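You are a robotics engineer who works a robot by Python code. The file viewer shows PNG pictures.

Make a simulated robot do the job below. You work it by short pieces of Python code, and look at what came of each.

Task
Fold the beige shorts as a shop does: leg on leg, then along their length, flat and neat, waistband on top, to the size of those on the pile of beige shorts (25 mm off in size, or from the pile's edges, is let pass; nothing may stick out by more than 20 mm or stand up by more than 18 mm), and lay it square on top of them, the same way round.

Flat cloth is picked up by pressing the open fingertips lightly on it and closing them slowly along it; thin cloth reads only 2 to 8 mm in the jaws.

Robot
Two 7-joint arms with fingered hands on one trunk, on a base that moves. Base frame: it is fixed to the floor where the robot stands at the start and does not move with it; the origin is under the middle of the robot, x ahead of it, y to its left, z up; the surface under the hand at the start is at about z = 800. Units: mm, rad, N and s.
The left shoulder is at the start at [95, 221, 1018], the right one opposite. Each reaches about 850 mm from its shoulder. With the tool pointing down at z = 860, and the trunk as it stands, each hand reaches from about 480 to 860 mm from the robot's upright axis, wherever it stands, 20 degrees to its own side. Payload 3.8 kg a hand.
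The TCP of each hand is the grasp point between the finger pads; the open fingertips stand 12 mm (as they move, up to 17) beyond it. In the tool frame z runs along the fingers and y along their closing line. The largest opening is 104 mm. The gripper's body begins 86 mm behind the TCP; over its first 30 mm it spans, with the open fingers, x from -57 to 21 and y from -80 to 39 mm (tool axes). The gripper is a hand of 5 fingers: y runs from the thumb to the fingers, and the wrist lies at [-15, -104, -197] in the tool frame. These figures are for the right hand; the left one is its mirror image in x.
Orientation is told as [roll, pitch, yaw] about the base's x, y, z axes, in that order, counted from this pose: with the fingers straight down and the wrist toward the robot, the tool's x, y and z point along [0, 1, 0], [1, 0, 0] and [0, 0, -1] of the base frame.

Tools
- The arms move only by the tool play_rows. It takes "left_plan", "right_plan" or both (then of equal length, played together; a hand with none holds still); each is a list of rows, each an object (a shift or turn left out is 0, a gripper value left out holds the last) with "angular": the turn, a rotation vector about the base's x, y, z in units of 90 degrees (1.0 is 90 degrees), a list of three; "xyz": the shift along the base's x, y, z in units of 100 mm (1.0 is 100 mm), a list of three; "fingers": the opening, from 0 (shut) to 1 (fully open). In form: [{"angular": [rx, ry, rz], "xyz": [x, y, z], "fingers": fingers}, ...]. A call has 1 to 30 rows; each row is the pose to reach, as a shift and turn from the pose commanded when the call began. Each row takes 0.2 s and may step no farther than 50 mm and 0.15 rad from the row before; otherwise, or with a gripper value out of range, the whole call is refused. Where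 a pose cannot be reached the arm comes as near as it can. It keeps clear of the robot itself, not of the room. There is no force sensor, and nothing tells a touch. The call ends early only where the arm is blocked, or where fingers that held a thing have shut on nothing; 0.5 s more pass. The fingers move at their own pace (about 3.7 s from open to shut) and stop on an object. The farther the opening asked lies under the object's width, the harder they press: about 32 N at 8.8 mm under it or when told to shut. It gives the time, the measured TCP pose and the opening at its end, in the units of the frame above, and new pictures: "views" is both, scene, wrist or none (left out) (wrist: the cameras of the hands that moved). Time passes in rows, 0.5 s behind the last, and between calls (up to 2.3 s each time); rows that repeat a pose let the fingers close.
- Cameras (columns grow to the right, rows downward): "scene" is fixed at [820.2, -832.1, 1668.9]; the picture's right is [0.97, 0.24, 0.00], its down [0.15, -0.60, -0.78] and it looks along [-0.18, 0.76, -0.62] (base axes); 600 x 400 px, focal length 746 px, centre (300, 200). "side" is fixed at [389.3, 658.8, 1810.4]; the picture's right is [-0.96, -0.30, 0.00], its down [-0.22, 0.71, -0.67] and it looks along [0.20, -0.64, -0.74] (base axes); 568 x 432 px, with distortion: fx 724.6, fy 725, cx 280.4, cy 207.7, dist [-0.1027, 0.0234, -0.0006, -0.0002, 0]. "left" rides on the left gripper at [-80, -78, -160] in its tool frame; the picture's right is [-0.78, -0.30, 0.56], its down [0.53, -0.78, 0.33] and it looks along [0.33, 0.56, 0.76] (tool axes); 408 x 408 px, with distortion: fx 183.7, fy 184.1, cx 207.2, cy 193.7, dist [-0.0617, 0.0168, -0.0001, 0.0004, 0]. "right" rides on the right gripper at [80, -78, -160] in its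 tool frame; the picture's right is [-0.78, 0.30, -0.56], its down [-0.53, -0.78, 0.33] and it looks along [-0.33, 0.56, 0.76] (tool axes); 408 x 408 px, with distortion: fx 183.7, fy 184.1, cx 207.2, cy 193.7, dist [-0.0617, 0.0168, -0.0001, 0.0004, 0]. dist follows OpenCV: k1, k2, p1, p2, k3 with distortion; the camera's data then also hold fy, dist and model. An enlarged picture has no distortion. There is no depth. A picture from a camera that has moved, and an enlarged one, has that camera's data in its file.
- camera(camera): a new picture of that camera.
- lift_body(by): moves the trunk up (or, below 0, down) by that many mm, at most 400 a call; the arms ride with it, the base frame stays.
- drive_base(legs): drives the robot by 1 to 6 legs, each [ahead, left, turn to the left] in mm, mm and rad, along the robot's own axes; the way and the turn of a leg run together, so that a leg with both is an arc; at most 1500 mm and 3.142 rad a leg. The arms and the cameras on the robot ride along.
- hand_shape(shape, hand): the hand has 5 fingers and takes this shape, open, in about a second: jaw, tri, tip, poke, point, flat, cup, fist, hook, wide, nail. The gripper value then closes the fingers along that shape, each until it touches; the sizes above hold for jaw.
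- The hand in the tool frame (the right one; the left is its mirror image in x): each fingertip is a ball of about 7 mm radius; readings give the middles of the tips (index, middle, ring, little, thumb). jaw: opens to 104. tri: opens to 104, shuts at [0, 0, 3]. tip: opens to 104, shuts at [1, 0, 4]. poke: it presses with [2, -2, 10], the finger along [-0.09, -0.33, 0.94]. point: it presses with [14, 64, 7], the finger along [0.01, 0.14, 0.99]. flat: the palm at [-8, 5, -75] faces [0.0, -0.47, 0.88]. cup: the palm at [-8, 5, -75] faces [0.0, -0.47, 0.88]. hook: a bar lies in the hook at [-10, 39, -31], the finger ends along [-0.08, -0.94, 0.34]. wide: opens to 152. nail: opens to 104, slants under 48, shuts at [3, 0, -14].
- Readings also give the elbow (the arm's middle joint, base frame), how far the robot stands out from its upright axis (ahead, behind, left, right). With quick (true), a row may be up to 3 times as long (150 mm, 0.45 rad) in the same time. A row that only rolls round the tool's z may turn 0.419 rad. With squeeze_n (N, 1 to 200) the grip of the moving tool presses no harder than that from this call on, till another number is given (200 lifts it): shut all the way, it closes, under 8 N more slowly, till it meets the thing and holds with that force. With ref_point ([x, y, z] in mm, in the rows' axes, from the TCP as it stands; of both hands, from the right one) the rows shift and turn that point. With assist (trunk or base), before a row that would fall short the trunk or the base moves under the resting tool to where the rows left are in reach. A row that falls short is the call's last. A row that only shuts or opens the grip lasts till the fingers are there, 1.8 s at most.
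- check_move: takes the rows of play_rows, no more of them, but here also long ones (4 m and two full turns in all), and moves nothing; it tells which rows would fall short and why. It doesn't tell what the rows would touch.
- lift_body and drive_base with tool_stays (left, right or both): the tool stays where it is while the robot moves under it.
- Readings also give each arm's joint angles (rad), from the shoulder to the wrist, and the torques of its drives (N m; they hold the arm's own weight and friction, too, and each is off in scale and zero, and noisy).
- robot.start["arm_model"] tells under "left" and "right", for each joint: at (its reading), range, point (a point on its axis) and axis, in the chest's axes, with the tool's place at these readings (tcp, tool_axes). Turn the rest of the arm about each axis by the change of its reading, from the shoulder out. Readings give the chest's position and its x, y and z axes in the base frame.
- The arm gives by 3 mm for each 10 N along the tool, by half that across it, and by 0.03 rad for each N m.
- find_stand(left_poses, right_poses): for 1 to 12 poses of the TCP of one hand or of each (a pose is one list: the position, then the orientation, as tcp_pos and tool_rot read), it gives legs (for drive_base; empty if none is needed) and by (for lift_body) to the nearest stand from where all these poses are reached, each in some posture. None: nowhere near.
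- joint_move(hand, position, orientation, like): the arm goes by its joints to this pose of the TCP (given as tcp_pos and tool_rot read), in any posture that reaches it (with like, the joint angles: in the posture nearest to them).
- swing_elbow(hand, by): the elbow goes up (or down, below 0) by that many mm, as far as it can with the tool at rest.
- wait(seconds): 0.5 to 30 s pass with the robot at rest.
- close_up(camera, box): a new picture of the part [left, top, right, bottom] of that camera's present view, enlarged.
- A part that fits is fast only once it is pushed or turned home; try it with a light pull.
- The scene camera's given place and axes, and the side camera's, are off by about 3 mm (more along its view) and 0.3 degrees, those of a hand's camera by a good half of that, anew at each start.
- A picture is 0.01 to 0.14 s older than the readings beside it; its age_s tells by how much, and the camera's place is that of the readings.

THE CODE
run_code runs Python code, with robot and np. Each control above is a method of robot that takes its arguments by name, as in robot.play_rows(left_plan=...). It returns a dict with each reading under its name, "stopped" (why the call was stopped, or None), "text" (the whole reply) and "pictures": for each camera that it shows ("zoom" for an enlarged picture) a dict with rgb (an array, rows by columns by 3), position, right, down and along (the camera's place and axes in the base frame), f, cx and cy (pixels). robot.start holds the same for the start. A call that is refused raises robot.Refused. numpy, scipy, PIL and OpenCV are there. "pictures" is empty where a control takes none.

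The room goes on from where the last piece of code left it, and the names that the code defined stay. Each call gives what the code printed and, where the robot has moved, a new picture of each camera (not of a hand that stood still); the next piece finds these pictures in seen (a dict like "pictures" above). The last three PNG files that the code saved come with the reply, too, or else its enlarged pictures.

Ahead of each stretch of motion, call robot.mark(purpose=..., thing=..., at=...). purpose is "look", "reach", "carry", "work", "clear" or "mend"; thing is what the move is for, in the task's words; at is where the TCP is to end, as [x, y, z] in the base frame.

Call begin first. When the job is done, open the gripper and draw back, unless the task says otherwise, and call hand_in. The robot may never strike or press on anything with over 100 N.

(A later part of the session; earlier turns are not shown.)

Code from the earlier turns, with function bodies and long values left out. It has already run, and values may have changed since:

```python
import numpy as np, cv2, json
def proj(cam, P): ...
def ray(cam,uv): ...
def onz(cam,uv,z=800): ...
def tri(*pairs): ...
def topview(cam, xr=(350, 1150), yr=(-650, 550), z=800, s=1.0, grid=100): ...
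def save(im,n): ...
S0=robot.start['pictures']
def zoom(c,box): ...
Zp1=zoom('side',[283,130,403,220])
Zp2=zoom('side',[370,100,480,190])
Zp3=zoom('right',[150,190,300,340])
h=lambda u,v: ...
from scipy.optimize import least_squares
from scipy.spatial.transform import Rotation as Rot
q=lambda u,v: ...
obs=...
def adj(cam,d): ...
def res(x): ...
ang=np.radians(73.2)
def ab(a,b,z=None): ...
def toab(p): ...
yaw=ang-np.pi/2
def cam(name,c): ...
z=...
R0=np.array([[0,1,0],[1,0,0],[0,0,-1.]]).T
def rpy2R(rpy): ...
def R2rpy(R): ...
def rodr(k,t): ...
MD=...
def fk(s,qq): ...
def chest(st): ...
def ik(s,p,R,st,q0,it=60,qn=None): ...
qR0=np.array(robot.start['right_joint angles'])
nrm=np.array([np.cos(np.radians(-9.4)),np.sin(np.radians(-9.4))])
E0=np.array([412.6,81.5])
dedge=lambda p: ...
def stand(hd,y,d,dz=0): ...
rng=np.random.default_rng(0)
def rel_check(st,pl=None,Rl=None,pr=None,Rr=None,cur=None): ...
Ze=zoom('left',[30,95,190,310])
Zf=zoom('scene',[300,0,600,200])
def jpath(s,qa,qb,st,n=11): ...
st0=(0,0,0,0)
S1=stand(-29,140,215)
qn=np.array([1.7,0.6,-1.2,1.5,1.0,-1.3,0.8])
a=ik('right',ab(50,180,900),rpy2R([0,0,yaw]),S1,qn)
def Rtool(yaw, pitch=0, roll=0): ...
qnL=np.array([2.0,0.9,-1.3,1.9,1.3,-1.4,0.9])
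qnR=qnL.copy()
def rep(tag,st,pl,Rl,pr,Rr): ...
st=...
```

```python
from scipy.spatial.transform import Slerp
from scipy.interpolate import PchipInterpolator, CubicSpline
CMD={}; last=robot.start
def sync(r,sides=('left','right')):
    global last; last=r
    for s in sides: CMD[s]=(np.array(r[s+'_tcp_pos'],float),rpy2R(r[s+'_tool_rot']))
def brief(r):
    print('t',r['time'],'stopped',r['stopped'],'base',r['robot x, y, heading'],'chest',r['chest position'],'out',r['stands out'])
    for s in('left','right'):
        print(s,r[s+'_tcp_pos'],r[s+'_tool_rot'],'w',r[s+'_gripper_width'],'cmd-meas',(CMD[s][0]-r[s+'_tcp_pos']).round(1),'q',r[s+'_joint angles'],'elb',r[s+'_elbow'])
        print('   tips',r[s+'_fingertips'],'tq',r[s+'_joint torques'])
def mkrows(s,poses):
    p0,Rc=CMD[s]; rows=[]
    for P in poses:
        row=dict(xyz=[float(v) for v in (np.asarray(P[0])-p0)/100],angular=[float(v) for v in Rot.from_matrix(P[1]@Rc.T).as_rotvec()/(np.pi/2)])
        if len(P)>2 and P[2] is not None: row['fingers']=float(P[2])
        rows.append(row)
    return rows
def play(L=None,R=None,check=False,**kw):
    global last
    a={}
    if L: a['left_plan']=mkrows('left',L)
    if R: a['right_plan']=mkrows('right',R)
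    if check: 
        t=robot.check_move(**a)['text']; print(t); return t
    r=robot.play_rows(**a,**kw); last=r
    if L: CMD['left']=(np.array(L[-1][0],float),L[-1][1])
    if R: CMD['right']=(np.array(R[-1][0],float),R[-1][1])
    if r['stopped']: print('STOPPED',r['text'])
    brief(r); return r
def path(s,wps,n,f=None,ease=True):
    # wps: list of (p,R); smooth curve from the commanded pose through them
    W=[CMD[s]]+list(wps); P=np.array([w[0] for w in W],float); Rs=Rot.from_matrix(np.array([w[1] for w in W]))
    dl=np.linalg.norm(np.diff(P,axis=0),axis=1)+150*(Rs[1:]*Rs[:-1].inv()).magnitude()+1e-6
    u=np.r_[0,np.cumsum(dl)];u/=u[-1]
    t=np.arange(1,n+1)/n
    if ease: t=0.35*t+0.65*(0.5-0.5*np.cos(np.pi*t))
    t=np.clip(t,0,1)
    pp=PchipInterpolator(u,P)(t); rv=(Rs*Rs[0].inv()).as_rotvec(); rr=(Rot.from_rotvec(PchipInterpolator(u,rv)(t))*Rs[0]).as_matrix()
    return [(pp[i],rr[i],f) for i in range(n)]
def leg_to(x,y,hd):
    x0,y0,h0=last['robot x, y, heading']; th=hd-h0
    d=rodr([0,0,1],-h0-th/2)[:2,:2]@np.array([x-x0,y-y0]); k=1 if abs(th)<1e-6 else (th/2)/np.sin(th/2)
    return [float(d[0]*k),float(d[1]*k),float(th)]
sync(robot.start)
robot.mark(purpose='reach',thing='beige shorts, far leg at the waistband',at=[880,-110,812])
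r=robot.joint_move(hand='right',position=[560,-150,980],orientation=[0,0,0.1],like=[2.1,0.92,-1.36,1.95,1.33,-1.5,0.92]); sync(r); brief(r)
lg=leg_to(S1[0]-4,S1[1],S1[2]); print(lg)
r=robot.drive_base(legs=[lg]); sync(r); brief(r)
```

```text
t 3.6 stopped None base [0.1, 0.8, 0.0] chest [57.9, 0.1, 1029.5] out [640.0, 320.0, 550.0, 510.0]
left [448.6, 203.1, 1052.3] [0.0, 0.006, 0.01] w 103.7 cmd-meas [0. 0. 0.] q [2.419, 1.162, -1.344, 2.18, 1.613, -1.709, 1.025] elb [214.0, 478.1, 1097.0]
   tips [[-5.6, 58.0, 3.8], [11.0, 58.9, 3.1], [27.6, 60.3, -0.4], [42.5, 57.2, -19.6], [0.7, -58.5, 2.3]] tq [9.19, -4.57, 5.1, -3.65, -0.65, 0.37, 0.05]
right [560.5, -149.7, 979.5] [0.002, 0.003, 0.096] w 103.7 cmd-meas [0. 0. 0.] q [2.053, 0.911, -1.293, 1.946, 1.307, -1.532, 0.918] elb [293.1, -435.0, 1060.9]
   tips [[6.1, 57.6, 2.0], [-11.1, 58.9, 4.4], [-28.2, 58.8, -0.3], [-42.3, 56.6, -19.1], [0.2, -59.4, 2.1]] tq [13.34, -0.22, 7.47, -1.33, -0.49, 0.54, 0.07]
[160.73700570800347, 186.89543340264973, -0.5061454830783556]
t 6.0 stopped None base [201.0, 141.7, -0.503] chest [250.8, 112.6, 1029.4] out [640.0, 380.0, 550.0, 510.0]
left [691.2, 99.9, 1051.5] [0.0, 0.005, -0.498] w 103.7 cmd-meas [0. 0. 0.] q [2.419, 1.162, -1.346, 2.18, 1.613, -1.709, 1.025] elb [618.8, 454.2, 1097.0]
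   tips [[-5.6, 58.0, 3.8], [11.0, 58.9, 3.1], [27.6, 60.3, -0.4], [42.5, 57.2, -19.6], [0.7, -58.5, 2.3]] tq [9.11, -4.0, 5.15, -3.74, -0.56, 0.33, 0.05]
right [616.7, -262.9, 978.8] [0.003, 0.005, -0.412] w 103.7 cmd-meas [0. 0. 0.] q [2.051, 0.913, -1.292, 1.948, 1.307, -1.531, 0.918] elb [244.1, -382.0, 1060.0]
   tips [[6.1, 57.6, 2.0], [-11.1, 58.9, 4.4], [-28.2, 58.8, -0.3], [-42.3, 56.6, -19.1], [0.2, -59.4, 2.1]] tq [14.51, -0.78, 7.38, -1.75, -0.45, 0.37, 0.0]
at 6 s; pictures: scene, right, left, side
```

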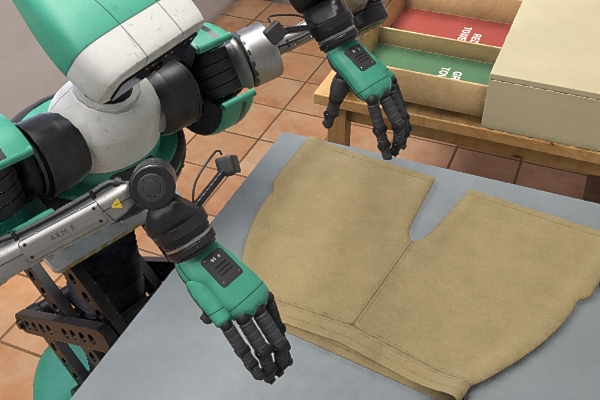

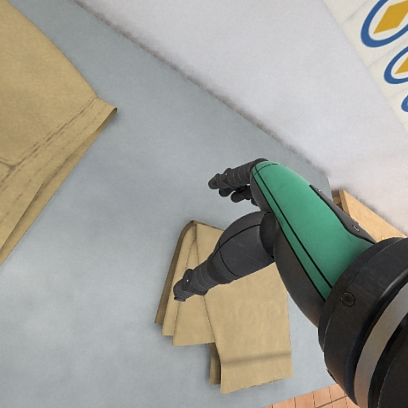

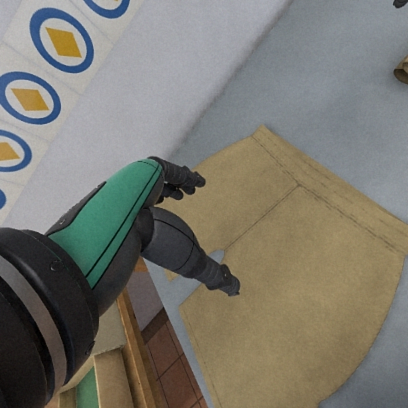

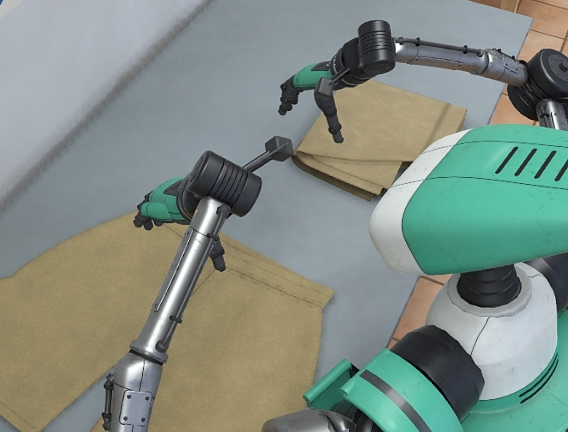

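```python
Zp4=zoom('right',[130,205,320,400]); save(cv2.resize(Zp4['rgb'],None,fx=2.5,fy=2.5,interpolation=cv2.INTER_CUBIC),'a.png')
Zp5=zoom('side',[283,65,483,215]); save(cv2.resize(Zp5['rgb'],None,fx=2,fy=2,interpolation=cv2.INTER_CUBIC),'b.png')
Zp0=zoom('right',[0,20,160,280]); save(cv2.resize(Zp0['rgb'],None,fx=2.5,fy=2.5,interpolation=cv2.INTER_CUBIC),'c.png')
```

```text
at 6 s; pictures: a.png, b.png, c.png
```

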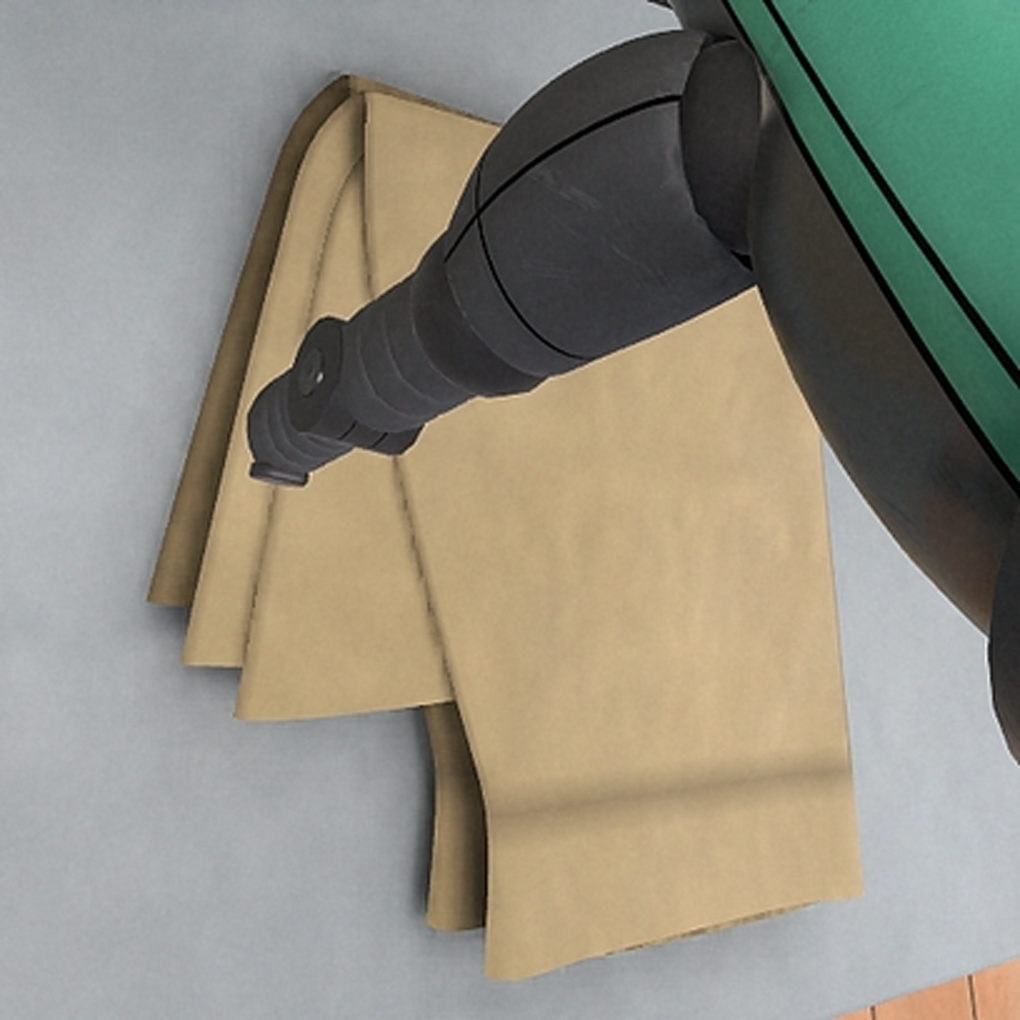

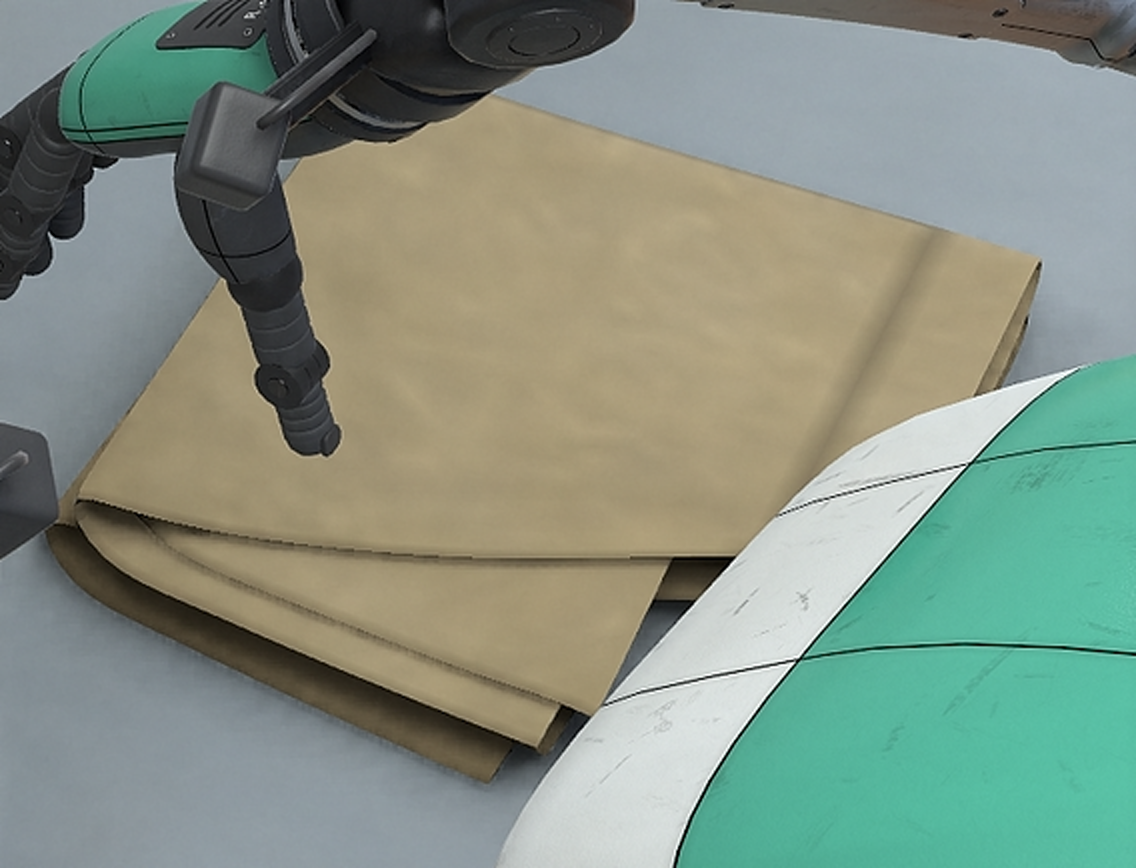

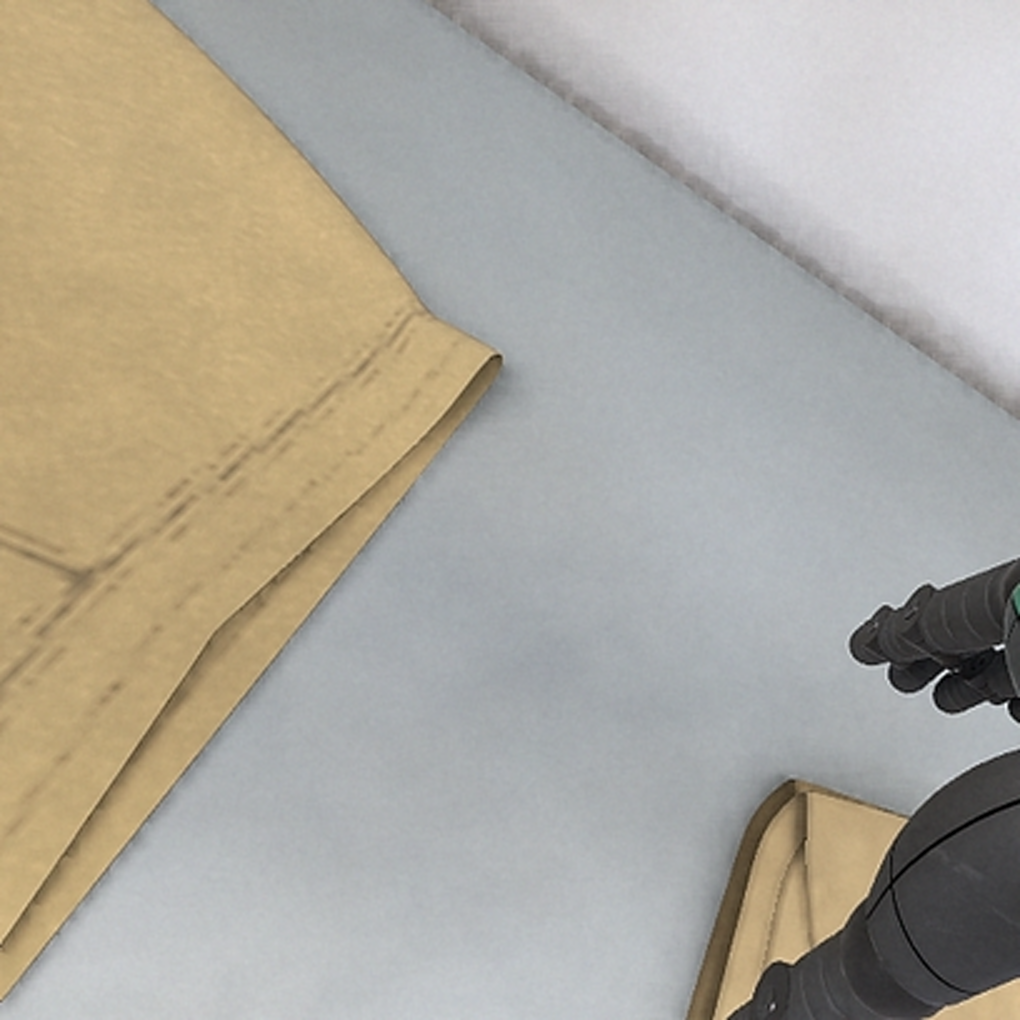

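```python
Zp00=z['pictures']['zoom'] if isinstance(z,dict) and 'pictures' in z else None
obs['T'].append(('right2',Zp0,q(84,577))); obs['wfar'].append(('right2',Zp0,q(500,357))); obs['wfar2'].append(('right2',Zp0,q(431,314))); obs['wmid'].append(('right2',Zp0,q(213,636)))
obs['p_leg_top'].append(('right2',Zp4,q(235,716))); obs['p_leg_2'].append(('right2',Zp4,q(183,664))); obs['p_leg_bot'].append(('right2',Zp4,q(147,601)))
obs['p_fold_top'].append(('right2',Zp4,q(365,93))); obs['p_w_top'].append(('right2',Zp4,q(485,974)))
obs['p_fold_bot']=[('side',Zp1,h(81,249)),('right2',Zp4,q(349,75))]
obs['p_w_bot']=[('side',Zp2,h(629,730)),('right2',Zp4,q(427,926))]
obs['p_w_right']=[('side',Zp5,h(1040,260)),('right2',Zp4,q(863,894)),('right',Zp3,h(546,770))]
names=['scene','side','left','right','right2']; NC=len(names)
P0={k:tri(*[(c,uv) for _,c,uv in v])[0] for k,v in obs.items()}; keys=list(obs)
def res(x):
    D=x[:6*NC].reshape(NC,6);P=x[6*NC:].reshape(-1,3);r=[]
    for i,k in enumerate(keys):
        for n,c,uv in obs[k]:
            o,d=ray(adj(c,D[names.index(n)]),uv); e=np.cross(P[i]-o,d); r+=list(e/(0.8 if k in('T','crotch') or k[0]=='p' else 1.5))
    for j in range(NC):
        r+=list(D[j,:3]/3); r+=list(D[j,3:]/(0.004 if j<2 else 0.006))
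    return np.array(r)
sol=least_squares(res,np.r_[np.zeros(6*NC),np.concatenate([P0[k] for k in keys])],x_scale=np.r_[np.tile([1,1,1,.001,.001,.001],NC),np.ones(3*len(keys))])
D=sol.x[:6*NC].reshape(NC,6);PP=dict(zip(keys,sol.x[6*NC:].reshape(-1,3)))
np.set_printoptions(precision=1,suppress=True)
for j in range(NC):print(names[j],D[j,:3],D[j,3:]*1000)
for k in keys: print(k,PP[k],P0[k])
print(sol.cost)
save(topview(cam('side',S0['side']),xr=(300,750),yr=(-700,-200),z=832,s=2,grid=50),'a.png')
save(topview(cam('right2',Zp4),xr=(300,750),yr=(-700,-200),z=832,s=2,grid=50),'b.png')
```

```text
scene [-0.1  1.6  0.3] [ 2.3 -0.  -4.1]
side [ 0.3 -0.1  2.4] [-2.9 -0.2 -1.5]
left [-1.6 -2.2  1.1] [-3.2  0.7 -7.7]
right [ 0.4  0.2 -3.9] [-2.3  2.3  6.6]
right2 [ 1.   0.5 -0. ] [ 2.  -1.9 10. ]
T [718.7 -48.1 807.6] [720.6 -47.  803.6]
crotch [785.  169.8 805. ] [785.8 172.4 803.4]
wnear [511.9 -50.  810.2] [513.2 -49.3 806.2]
wfar [ 883.9 -161.2  818.3] [ 891.4 -162.2  811.3]
wnear2 [522.1 -11.7 809. ] [523.3 -10.7 805.3]
wfar2 [ 900.2 -125.7  811.1] [ 902.7 -125.4  807.7]
wmid [704.8 -88.3 807.3] [706.4 -88.3 804.6]
hemfar_in [872.6 340.5 805. ] [871.3 340.6 806.8]
hemfar_out [1142.9  261.4  810.8] [1198.9  281.6  784.8]
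p_leg_top [ 470.9 -297.7  823.3] [ 470.2 -297.7  820.6]
p_leg_2 [ 485.8 -281.4  820. ] [ 485.4 -281.6  816.8]
p_leg_bot [ 499.8 -275.2  803.7] [ 499.5 -275.7  800. ]
p_fold_top [ 663.8 -341.2  829.4] [ 665.5 -345.2  822.8]
p_w_top [ 388.6 -385.2  824.8] [ 387.5 -383.   825. ]
p_fold_bot [ 675.2 -343.1  813. ] [ 681.  -361.2  785.7]
p_w_bot [ 398.3 -372.3  810.7] [ 397.7 -367.4  811.9]
p_w_right [ 358.2 -572.7  828.2] [ 357.3 -563.4  833.9]
13.315549991292222
at 6 s; pictures: a.png, b.png
```

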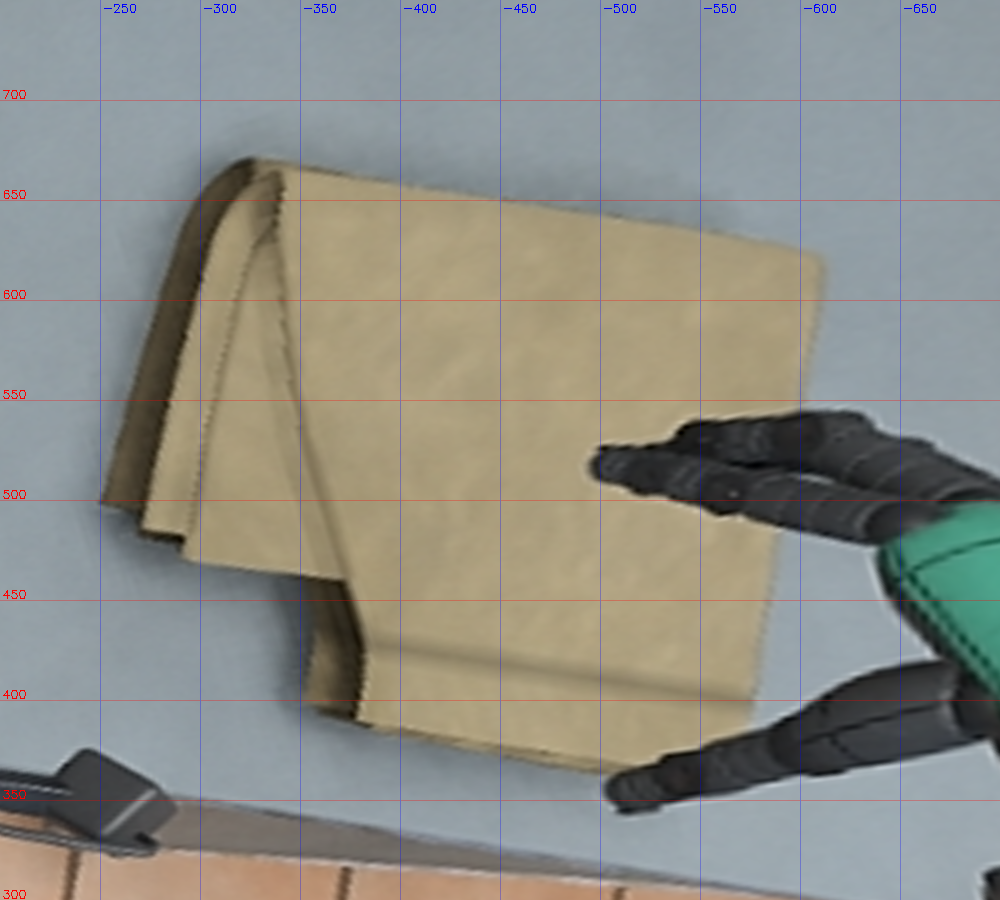

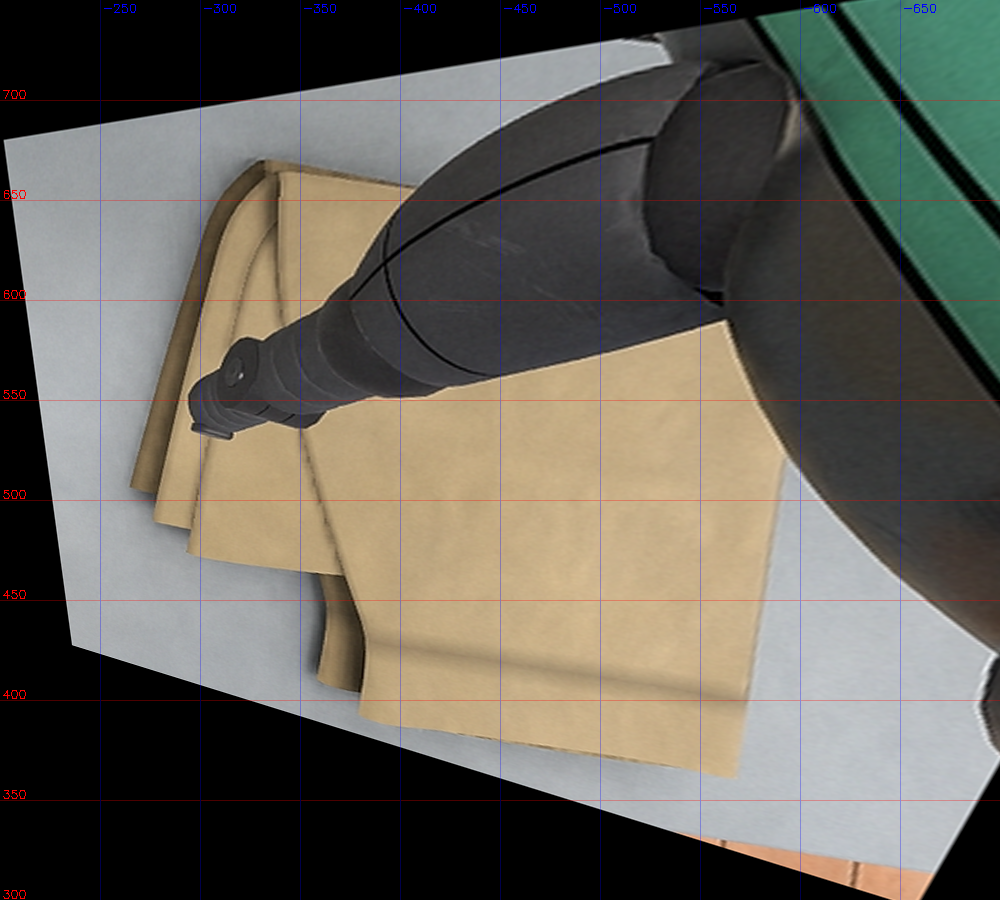

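```python
np.set_printoptions(precision=2,suppress=True)
Ry=Rtool(yaw)
L=path('left',[(ab(400,220,930),Ry),(ab(430,294,850),Ry)],18,f=0.44)
R=path('right',[(ab(15,130,900),Ry),(ab(35,174,850),Ry)],18,f=0.44)
t=play(L,R,check=True)
t=play(L[:-1]+[(ab(430,298,812),Ry,0.44)],R[:-1]+[(ab(35,174,812),Ry,0.44)],check=True)
```

```text
every row is in reach
left fingertips at the last pose, as now bent (base frame): [[1159.0, 200.0, 848.0], [1164.0, 216.0, 847.0], [1170.0, 232.0, 851.0], [1172.0, 248.0, 870.0], [1048.0, 240.0, 849.0]]
right fingertips at the last pose, as now bent (base frame): [[933.0, -132.0, 848.0], [929.0, -148.0, 847.0], [924.0, -164.0, 851.0], [918.0, -178.0, 870.0], [819.0, -104.0, 849.0]]
every row is in reach
left fingertips at the last pose, as now bent (base frame): [[1162.0, 199.0, 810.0], [1168.0, 215.0, 809.0], [1174.0, 231.0, 813.0], [1176.0, 246.0, 832.0], [1052.0, 239.0, 811.0]]
right fingertips at the last pose, as now bent (base frame): [[933.0, -132.0, 810.0], [929.0, -148.0, 809.0], [924.0, -164.0, 813.0], [918.0, -178.0, 832.0], [819.0, -104.0, 811.0]]
at 6 s; pictures: scene, side
```

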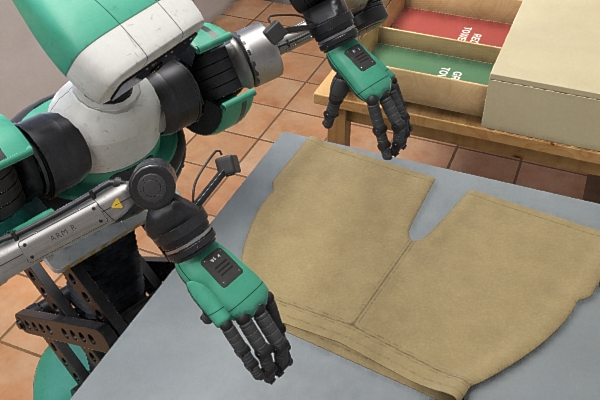

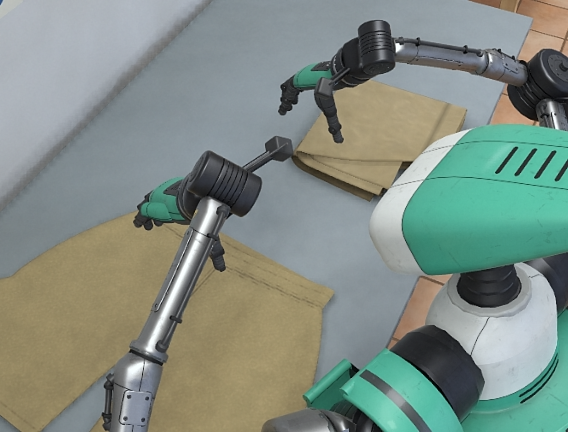

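```python
robot.mark(purpose='reach',thing='beige shorts, outer edge of the far leg',at=[float(v) for v in ab(430,297,812)])
r=play(L,R)
Zl1=zoom('left',[110,110,300,300]); save(cv2.resize(Zl1['rgb'],None,fx=2.5,fy=2.5,interpolation=cv2.INTER_CUBIC),'a.png')
Zr1=zoom('right',[110,110,300,300]); save(cv2.resize(Zr1['rgb'],None,fx=2.5,fy=2.5,interpolation=cv2.INTER_CUBIC),'b.png')
```

```text
t 10.2 stopped None base [201.0, 141.7, -0.503] chest [249.7, 112.9, 1030.5] out [820.0, 380.0, 570.0, 310.0]
left [1104.7, 223.1, 850.0] [0.005, 0.0, -0.297] w 45.8 cmd-meas [ 1.  -0.4  0. ] q [1.895, 0.684, -1.433, 0.4, 1.489, -1.0, -0.093] elb [682.9, 309.9, 1027.9]
   tips [[-5.3, 29.9, 4.1], [11.4, 30.0, 4.6], [26.4, 30.9, 0.1], [41.9, 32.1, -11.6], [0.4, -30.6, 3.4]] tq [17.16, -1.04, 2.46, 1.15, -0.01, 0.82, 0.11]
right [876.1, -121.1, 849.9] [-0.004, 0.0, -0.291] w 46.0 cmd-meas [0.6 0.3 0.1] q [1.881, -0.093, -1.463, 0.77, 1.086, -1.141, 0.717] elb [454.1, -190.0, 1024.0]
   tips [[6.5, 29.5, 4.1], [-10.7, 30.6, 2.7], [-26.6, 30.4, 0.0], [-42.7, 32.8, -12.2], [-1.4, -30.5, 3.0]] tq [19.8, 0.69, 4.9, 0.6, -0.42, 0.64, 0.08]
at 10 s; pictures: scene, right, left, side, a.png, b.png
```

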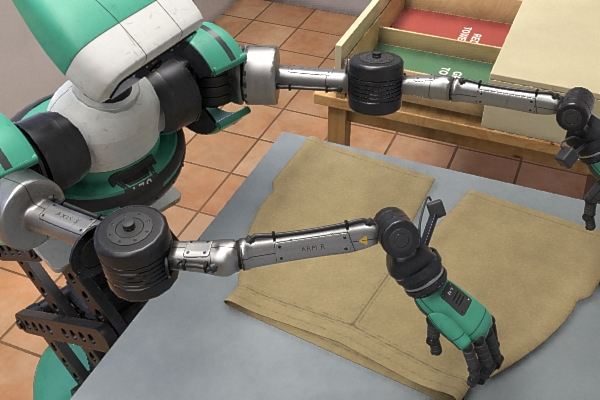

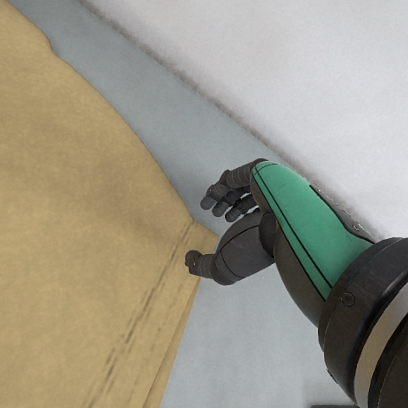

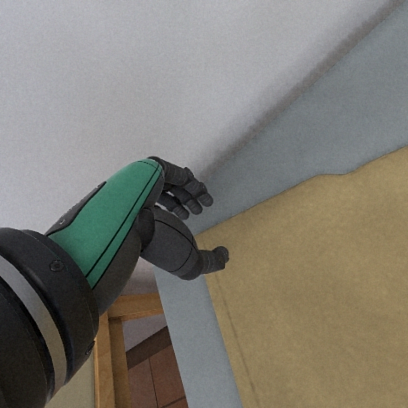

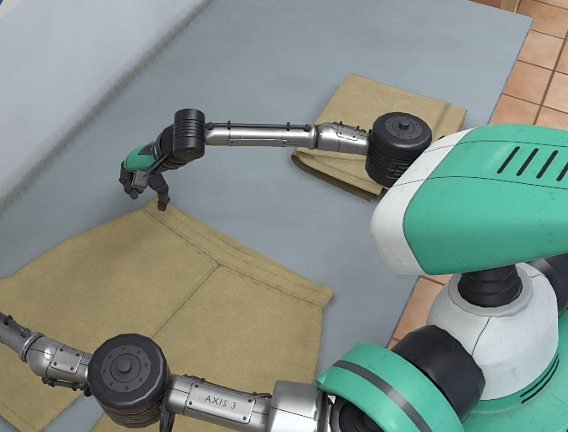

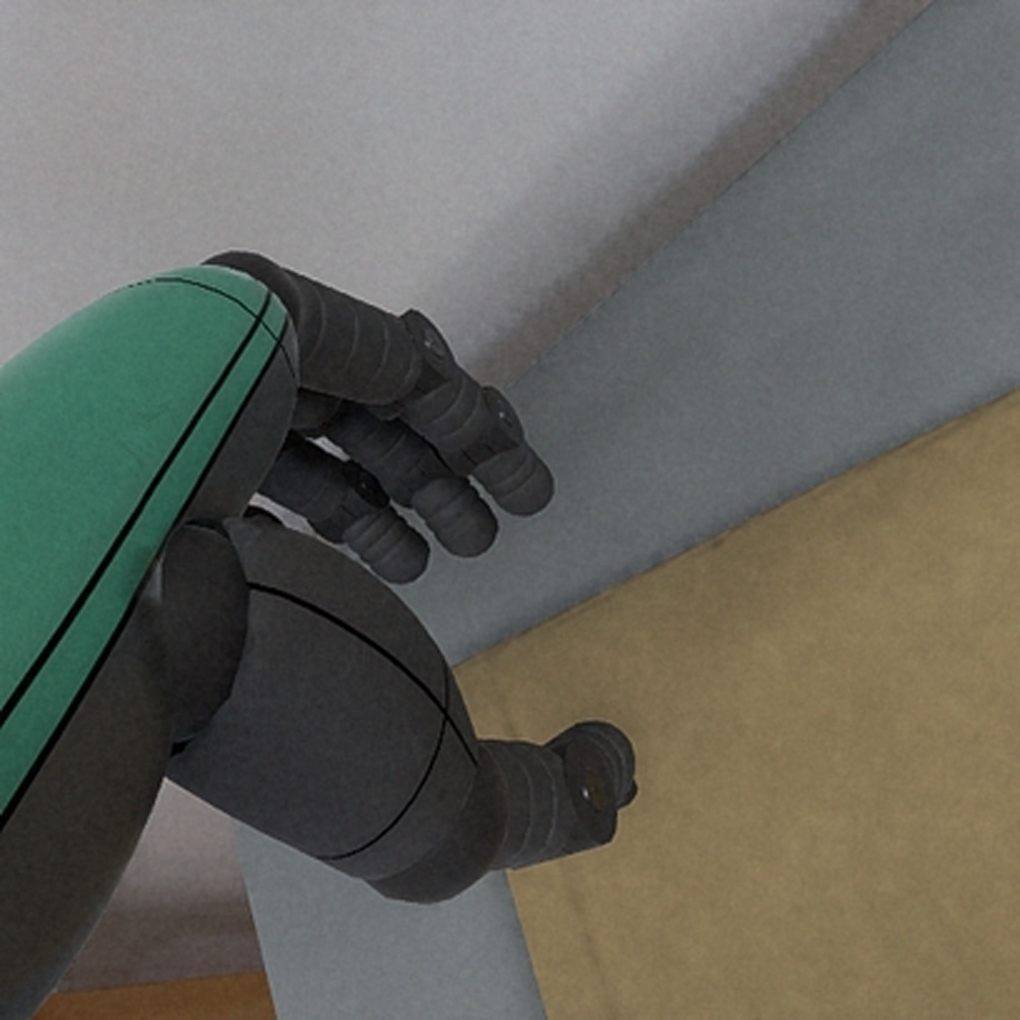

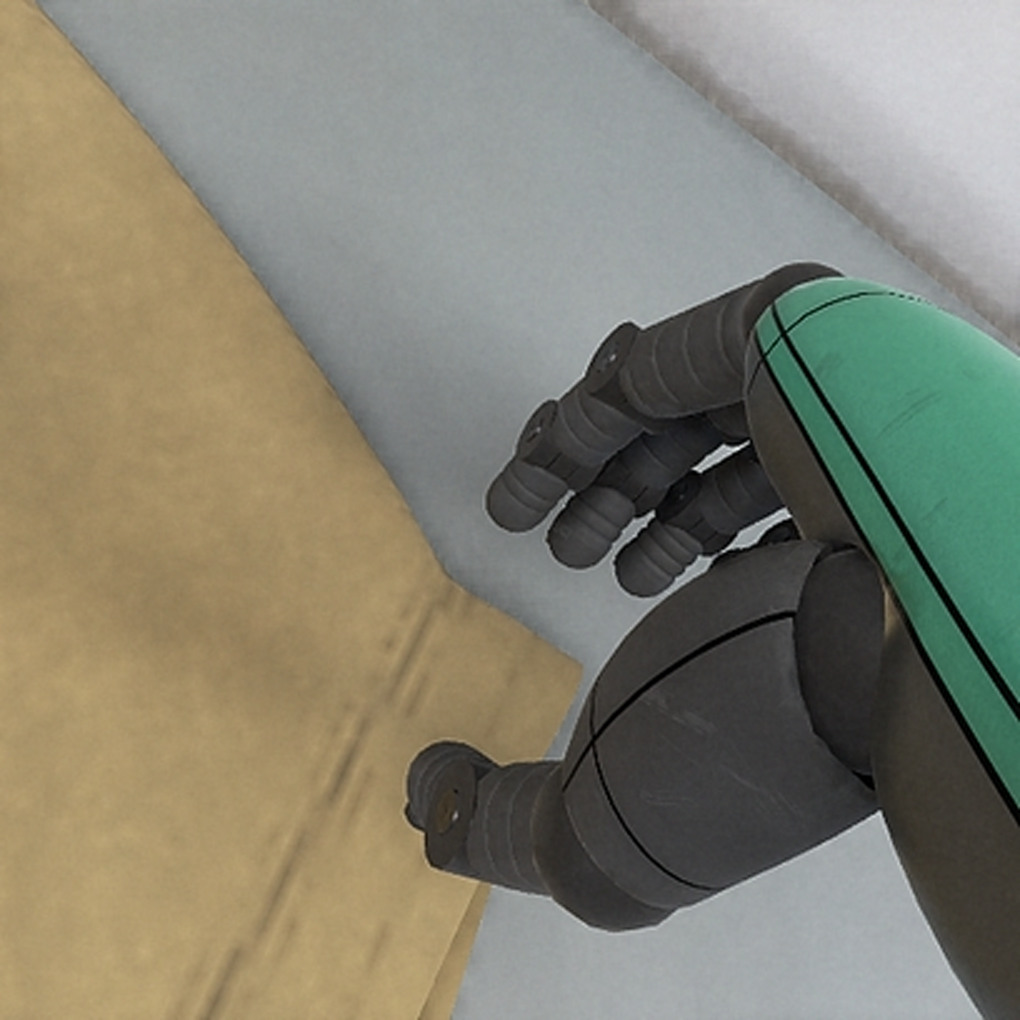

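```python
def tips(r,s): return np.array(r[s+'_tcp_pos'])+np.array(r[s+'_fingertips'])@rpy2R(r[s+'_tool_rot']).T
for s,Z,pts in (('left',Zl1,[(455,668),(600,595),(750,518),(1010,392),(508,872),(545,1015)]),('right',Zr1,[(582,664),(448,575),(350,410),(200,200)])):
    T=tips(last,s); print(s,'tips ab',[toab(t).round(0) for t in T],T[:,2]); print(' tip px',(proj(Z,T)*2.5).round(0).tolist())
    for zz in (804,810,816): print('  z',zz,[toab(onz(Z,q(*p),zz)).round(0).tolist() for p in pts])
print(tri((Zr1,q(582,664)),(Zp0,q(500,357))),tri((Zr1,q(448,575)),(Zp0,q(431,314))))
```

```text
left tips ab [array([425., 323.]), array([441., 323.]), array([456., 324.]), array([472., 325.]), array([431., 262.])] [845.87 845.46 850.03 861.81 846.6 ]
 tip px [[528.0, 500.0], [472.0, 539.0], [409.0, 563.0], [323.0, 580.0], [599.0, 778.0]]
  z 804 [[482.0, 318.0], [435.0, 315.0], [392.0, 311.0], [331.0, 305.0], [484.0, 265.0], [484.0, 234.0]]
  z 810 [[478.0, 315.0], [432.0, 312.0], [391.0, 309.0], [332.0, 303.0], [480.0, 264.0], [480.0, 234.0]]
  z 816 [[474.0, 312.0], [430.0, 309.0], [389.0, 306.0], [332.0, 300.0], [476.0, 262.0], [476.0, 233.0]]
right tips ab [array([ 41., 203.]), array([ 24., 204.]), array([  8., 204.]), array([ -8., 206.]), array([ 33., 143.])] [845.77 847.24 850.01 862.27 846.91]
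 tip px [[510.0, 500.0], [575.0, 534.0], [635.0, 567.0], [725.0, 580.0], [449.0, 781.0]]
  z 804 [[-15.0, 199.0], [31.0, 201.0], [73.0, 226.0], [131.0, 253.0]]
  z 810 [[-11.0, 196.0], [34.0, 198.0], [74.0, 222.0], [131.0, 249.0]]
  z 816 [[-7.0, 193.0], [36.0, 195.0], [76.0, 218.0], [130.0, 244.0]]
(array([ 882.5 , -165.57,  817.13]), [0.20427311562194914, 0.20427311562180392]) (array([ 900.43, -130.59,  808.22]), [0.7554479844161229, 0.7554479844159232])
at 10 s; pictures: none, as the robot has not moved
```

```python
def line(s,p,R,fr,f=None):
    p0,Rc=CMD[s]; sl=Slerp([0,1],Rot.from_matrix([Rc,R]))
    return [(p0+(np.asarray(p)-p0)*t,sl(t).as_matrix(),f) for t in fr]
fr=[0.25,0.55,0.78,0.9,0.96,1]
r=play(line('left',ab(431,294,811),Ry,fr),line('right',ab(27,177,811),Ry,fr))
def look(n=('left','right'),box=[110,110,300,300]):
    out=[]
    for s,f in zip(n,'ab'):
        Z=zoom(s,box); save(cv2.resize(Z['rgb'],None,fx=2,fy=2,interpolation=cv2.INTER_CUBIC),f+'.png'); out.append(Z)
    return out
Zl1,Zr1=look()
```

```text
t 11.6 stopped None base [201.0, 141.7, -0.503] chest [249.4, 112.8, 1030.6] out [820.0, 380.0, 570.0, 310.0]
left [1105.3, 223.7, 811.9] [-0.002, -0.003, -0.296] w 45.8 cmd-meas [ 0.7 -0.1 -0.9] q [1.819, 0.689, -1.403, 0.403, 1.494, -0.935, -0.099] elb [682.9, 312.0, 1010.0]
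   tips [[-5.3, 29.9, 4.1], [11.4, 30.0, 4.6], [26.4, 30.9, 0.1], [41.9, 32.1, -11.6], [0.4, -30.6, 3.4]] tq [16.21, -1.09, 2.6, 0.64, 0.1, 0.58, 0.02]
right [876.3, -128.7, 812.1] [-0.004, -0.001, -0.291] w 46.0 cmd-meas [ 0.9 -0.6 -1.1] q [1.817, -0.079, -1.478, 0.773, 1.045, -1.086, 0.728] elb [452.8, -194.0, 1004.9]
   tips [[6.5, 29.5, 4.1], [-10.7, 30.6, 2.7], [-26.6, 30.4, 0.0], [-42.7, 32.8, -12.2], [-0.8, -30.9, 3.0]] tq [18.63, -0.25, 4.61, 0.35, -0.21, 0.3, -0.03]
at 12 s; pictures: scene, right, left, side, a.png, b.png
```

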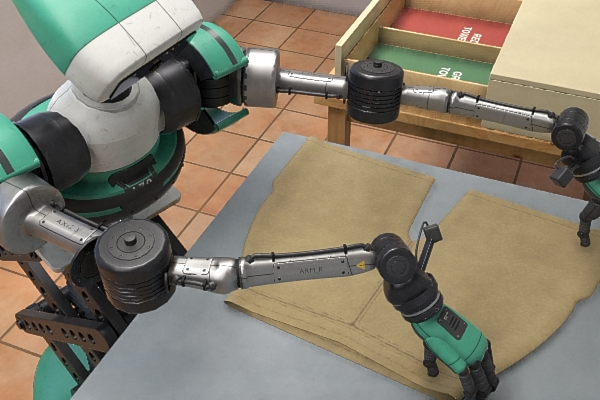

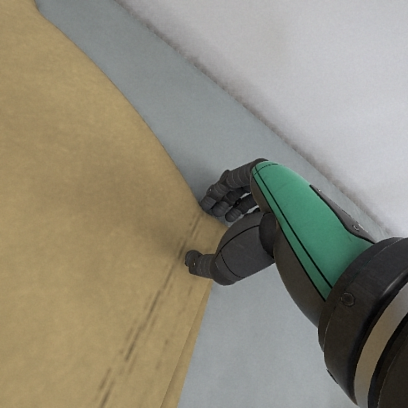

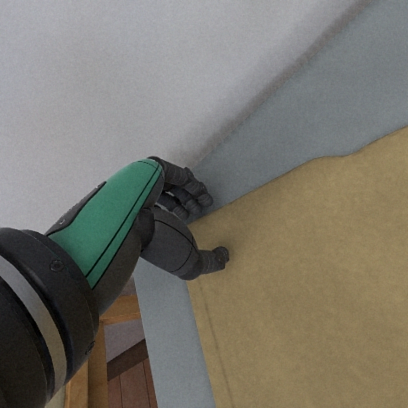

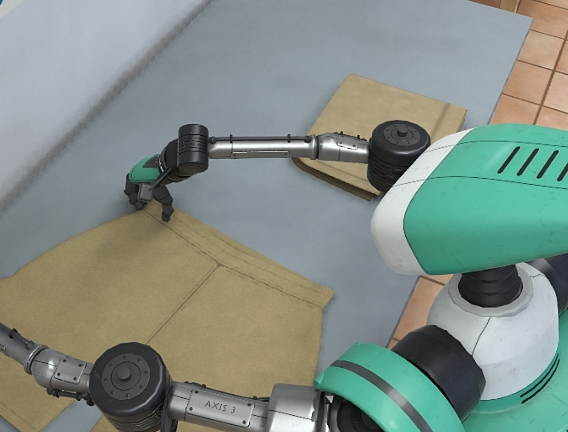

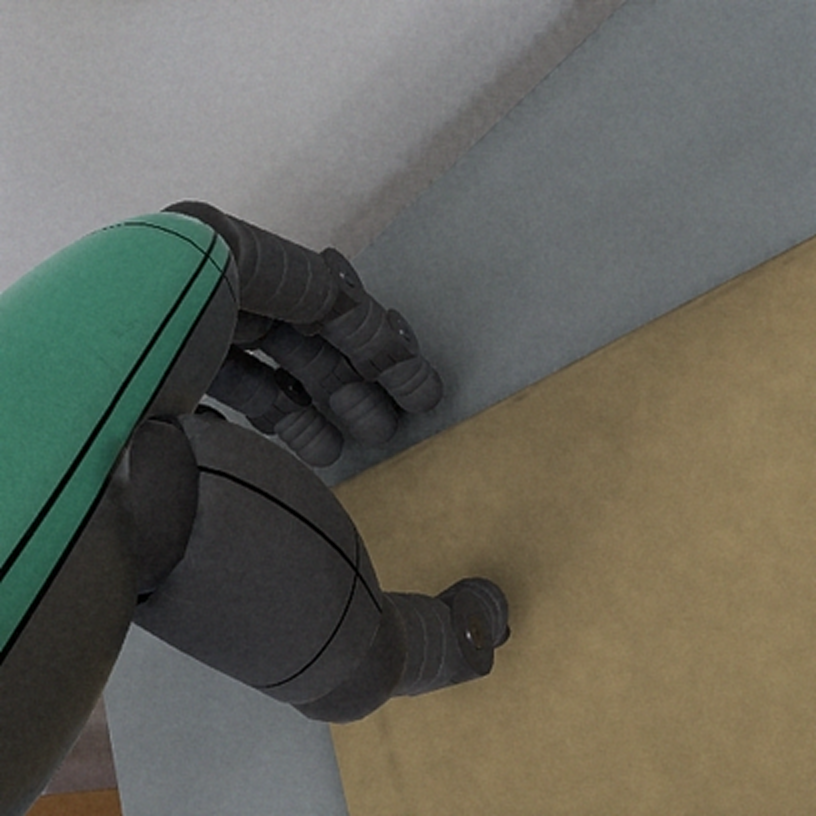

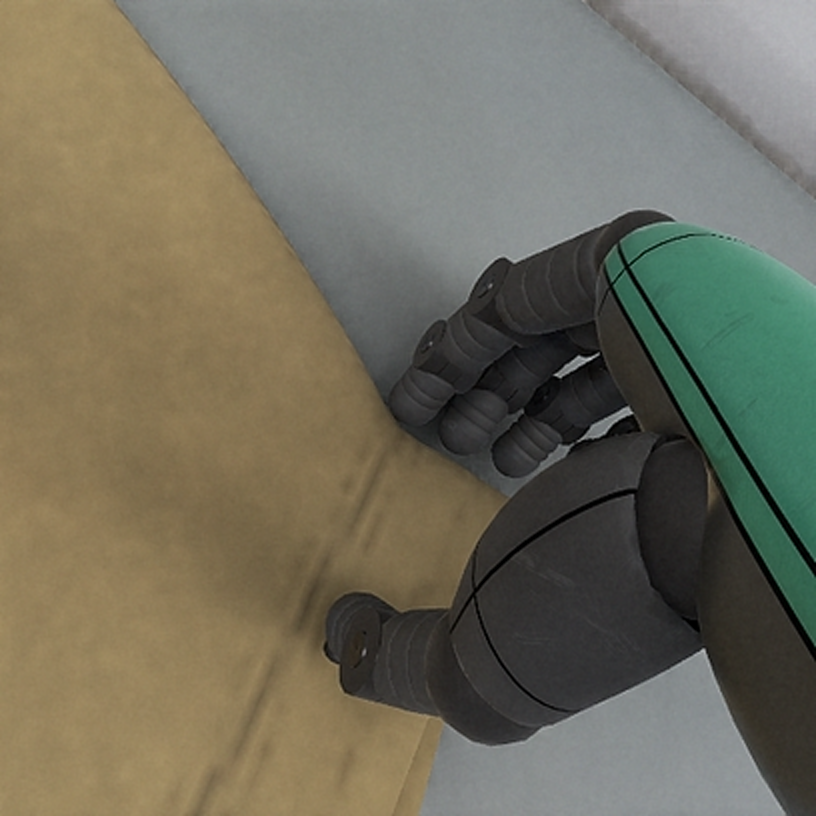

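```python
fs=[0.44,0.44,0.40,0.36,0.32,0.28,0.24,0.20,0.16,0.12,0.08,0.04,0,0,0]
L=[(ab(431,294,809),Ry,f) for f in fs]; R=[(ab(27,177,809),Ry,f) for f in fs]
r=play(L,R)
Zl1,Zr1=look(box=[150,160,270,280])
```

```text
t 16.9 stopped None base [201.0, 141.8, -0.503] chest [248.8, 113.0, 1030.7] out [800.0, 380.0, 570.0, 310.0]
left [1105.1, 224.9, 811.4] [-0.002, -0.005, -0.295] w 2.8 cmd-meas [ 0.9 -1.3 -2.4] q [1.815, 0.691, -1.403, 0.407, 1.492, -0.93, -0.096] elb [683.1, 311.9, 1008.8]
   tips [[-7.7, 14.2, 5.3], [11.2, -1.4, -0.7], [27.2, 3.8, 0.4], [42.7, 6.9, -11.9], [-6.7, 2.5, -1.8]] tq [15.44, -0.74, 2.06, 1.09, 0.06, 0.44, 0.06]
right [876.3, -128.7, 812.2] [-0.004, -0.003, -0.29] w 2.3 cmd-meas [ 0.9 -0.6 -3.2] q [1.815, -0.079, -1.478, 0.771, 1.044, -1.084, 0.728] elb [453.0, -194.1, 1004.0]
   tips [[5.9, 10.9, 3.5], [-11.3, 6.8, 2.9], [-27.6, 3.3, 0.3], [-41.7, 4.6, -11.7], [2.1, -1.2, -1.0]] tq [16.75, -0.38, 3.87, 0.16, -0.05, -0.11, -0.06]
at 17 s; pictures: scene, right, left, side, a.png, b.png
```

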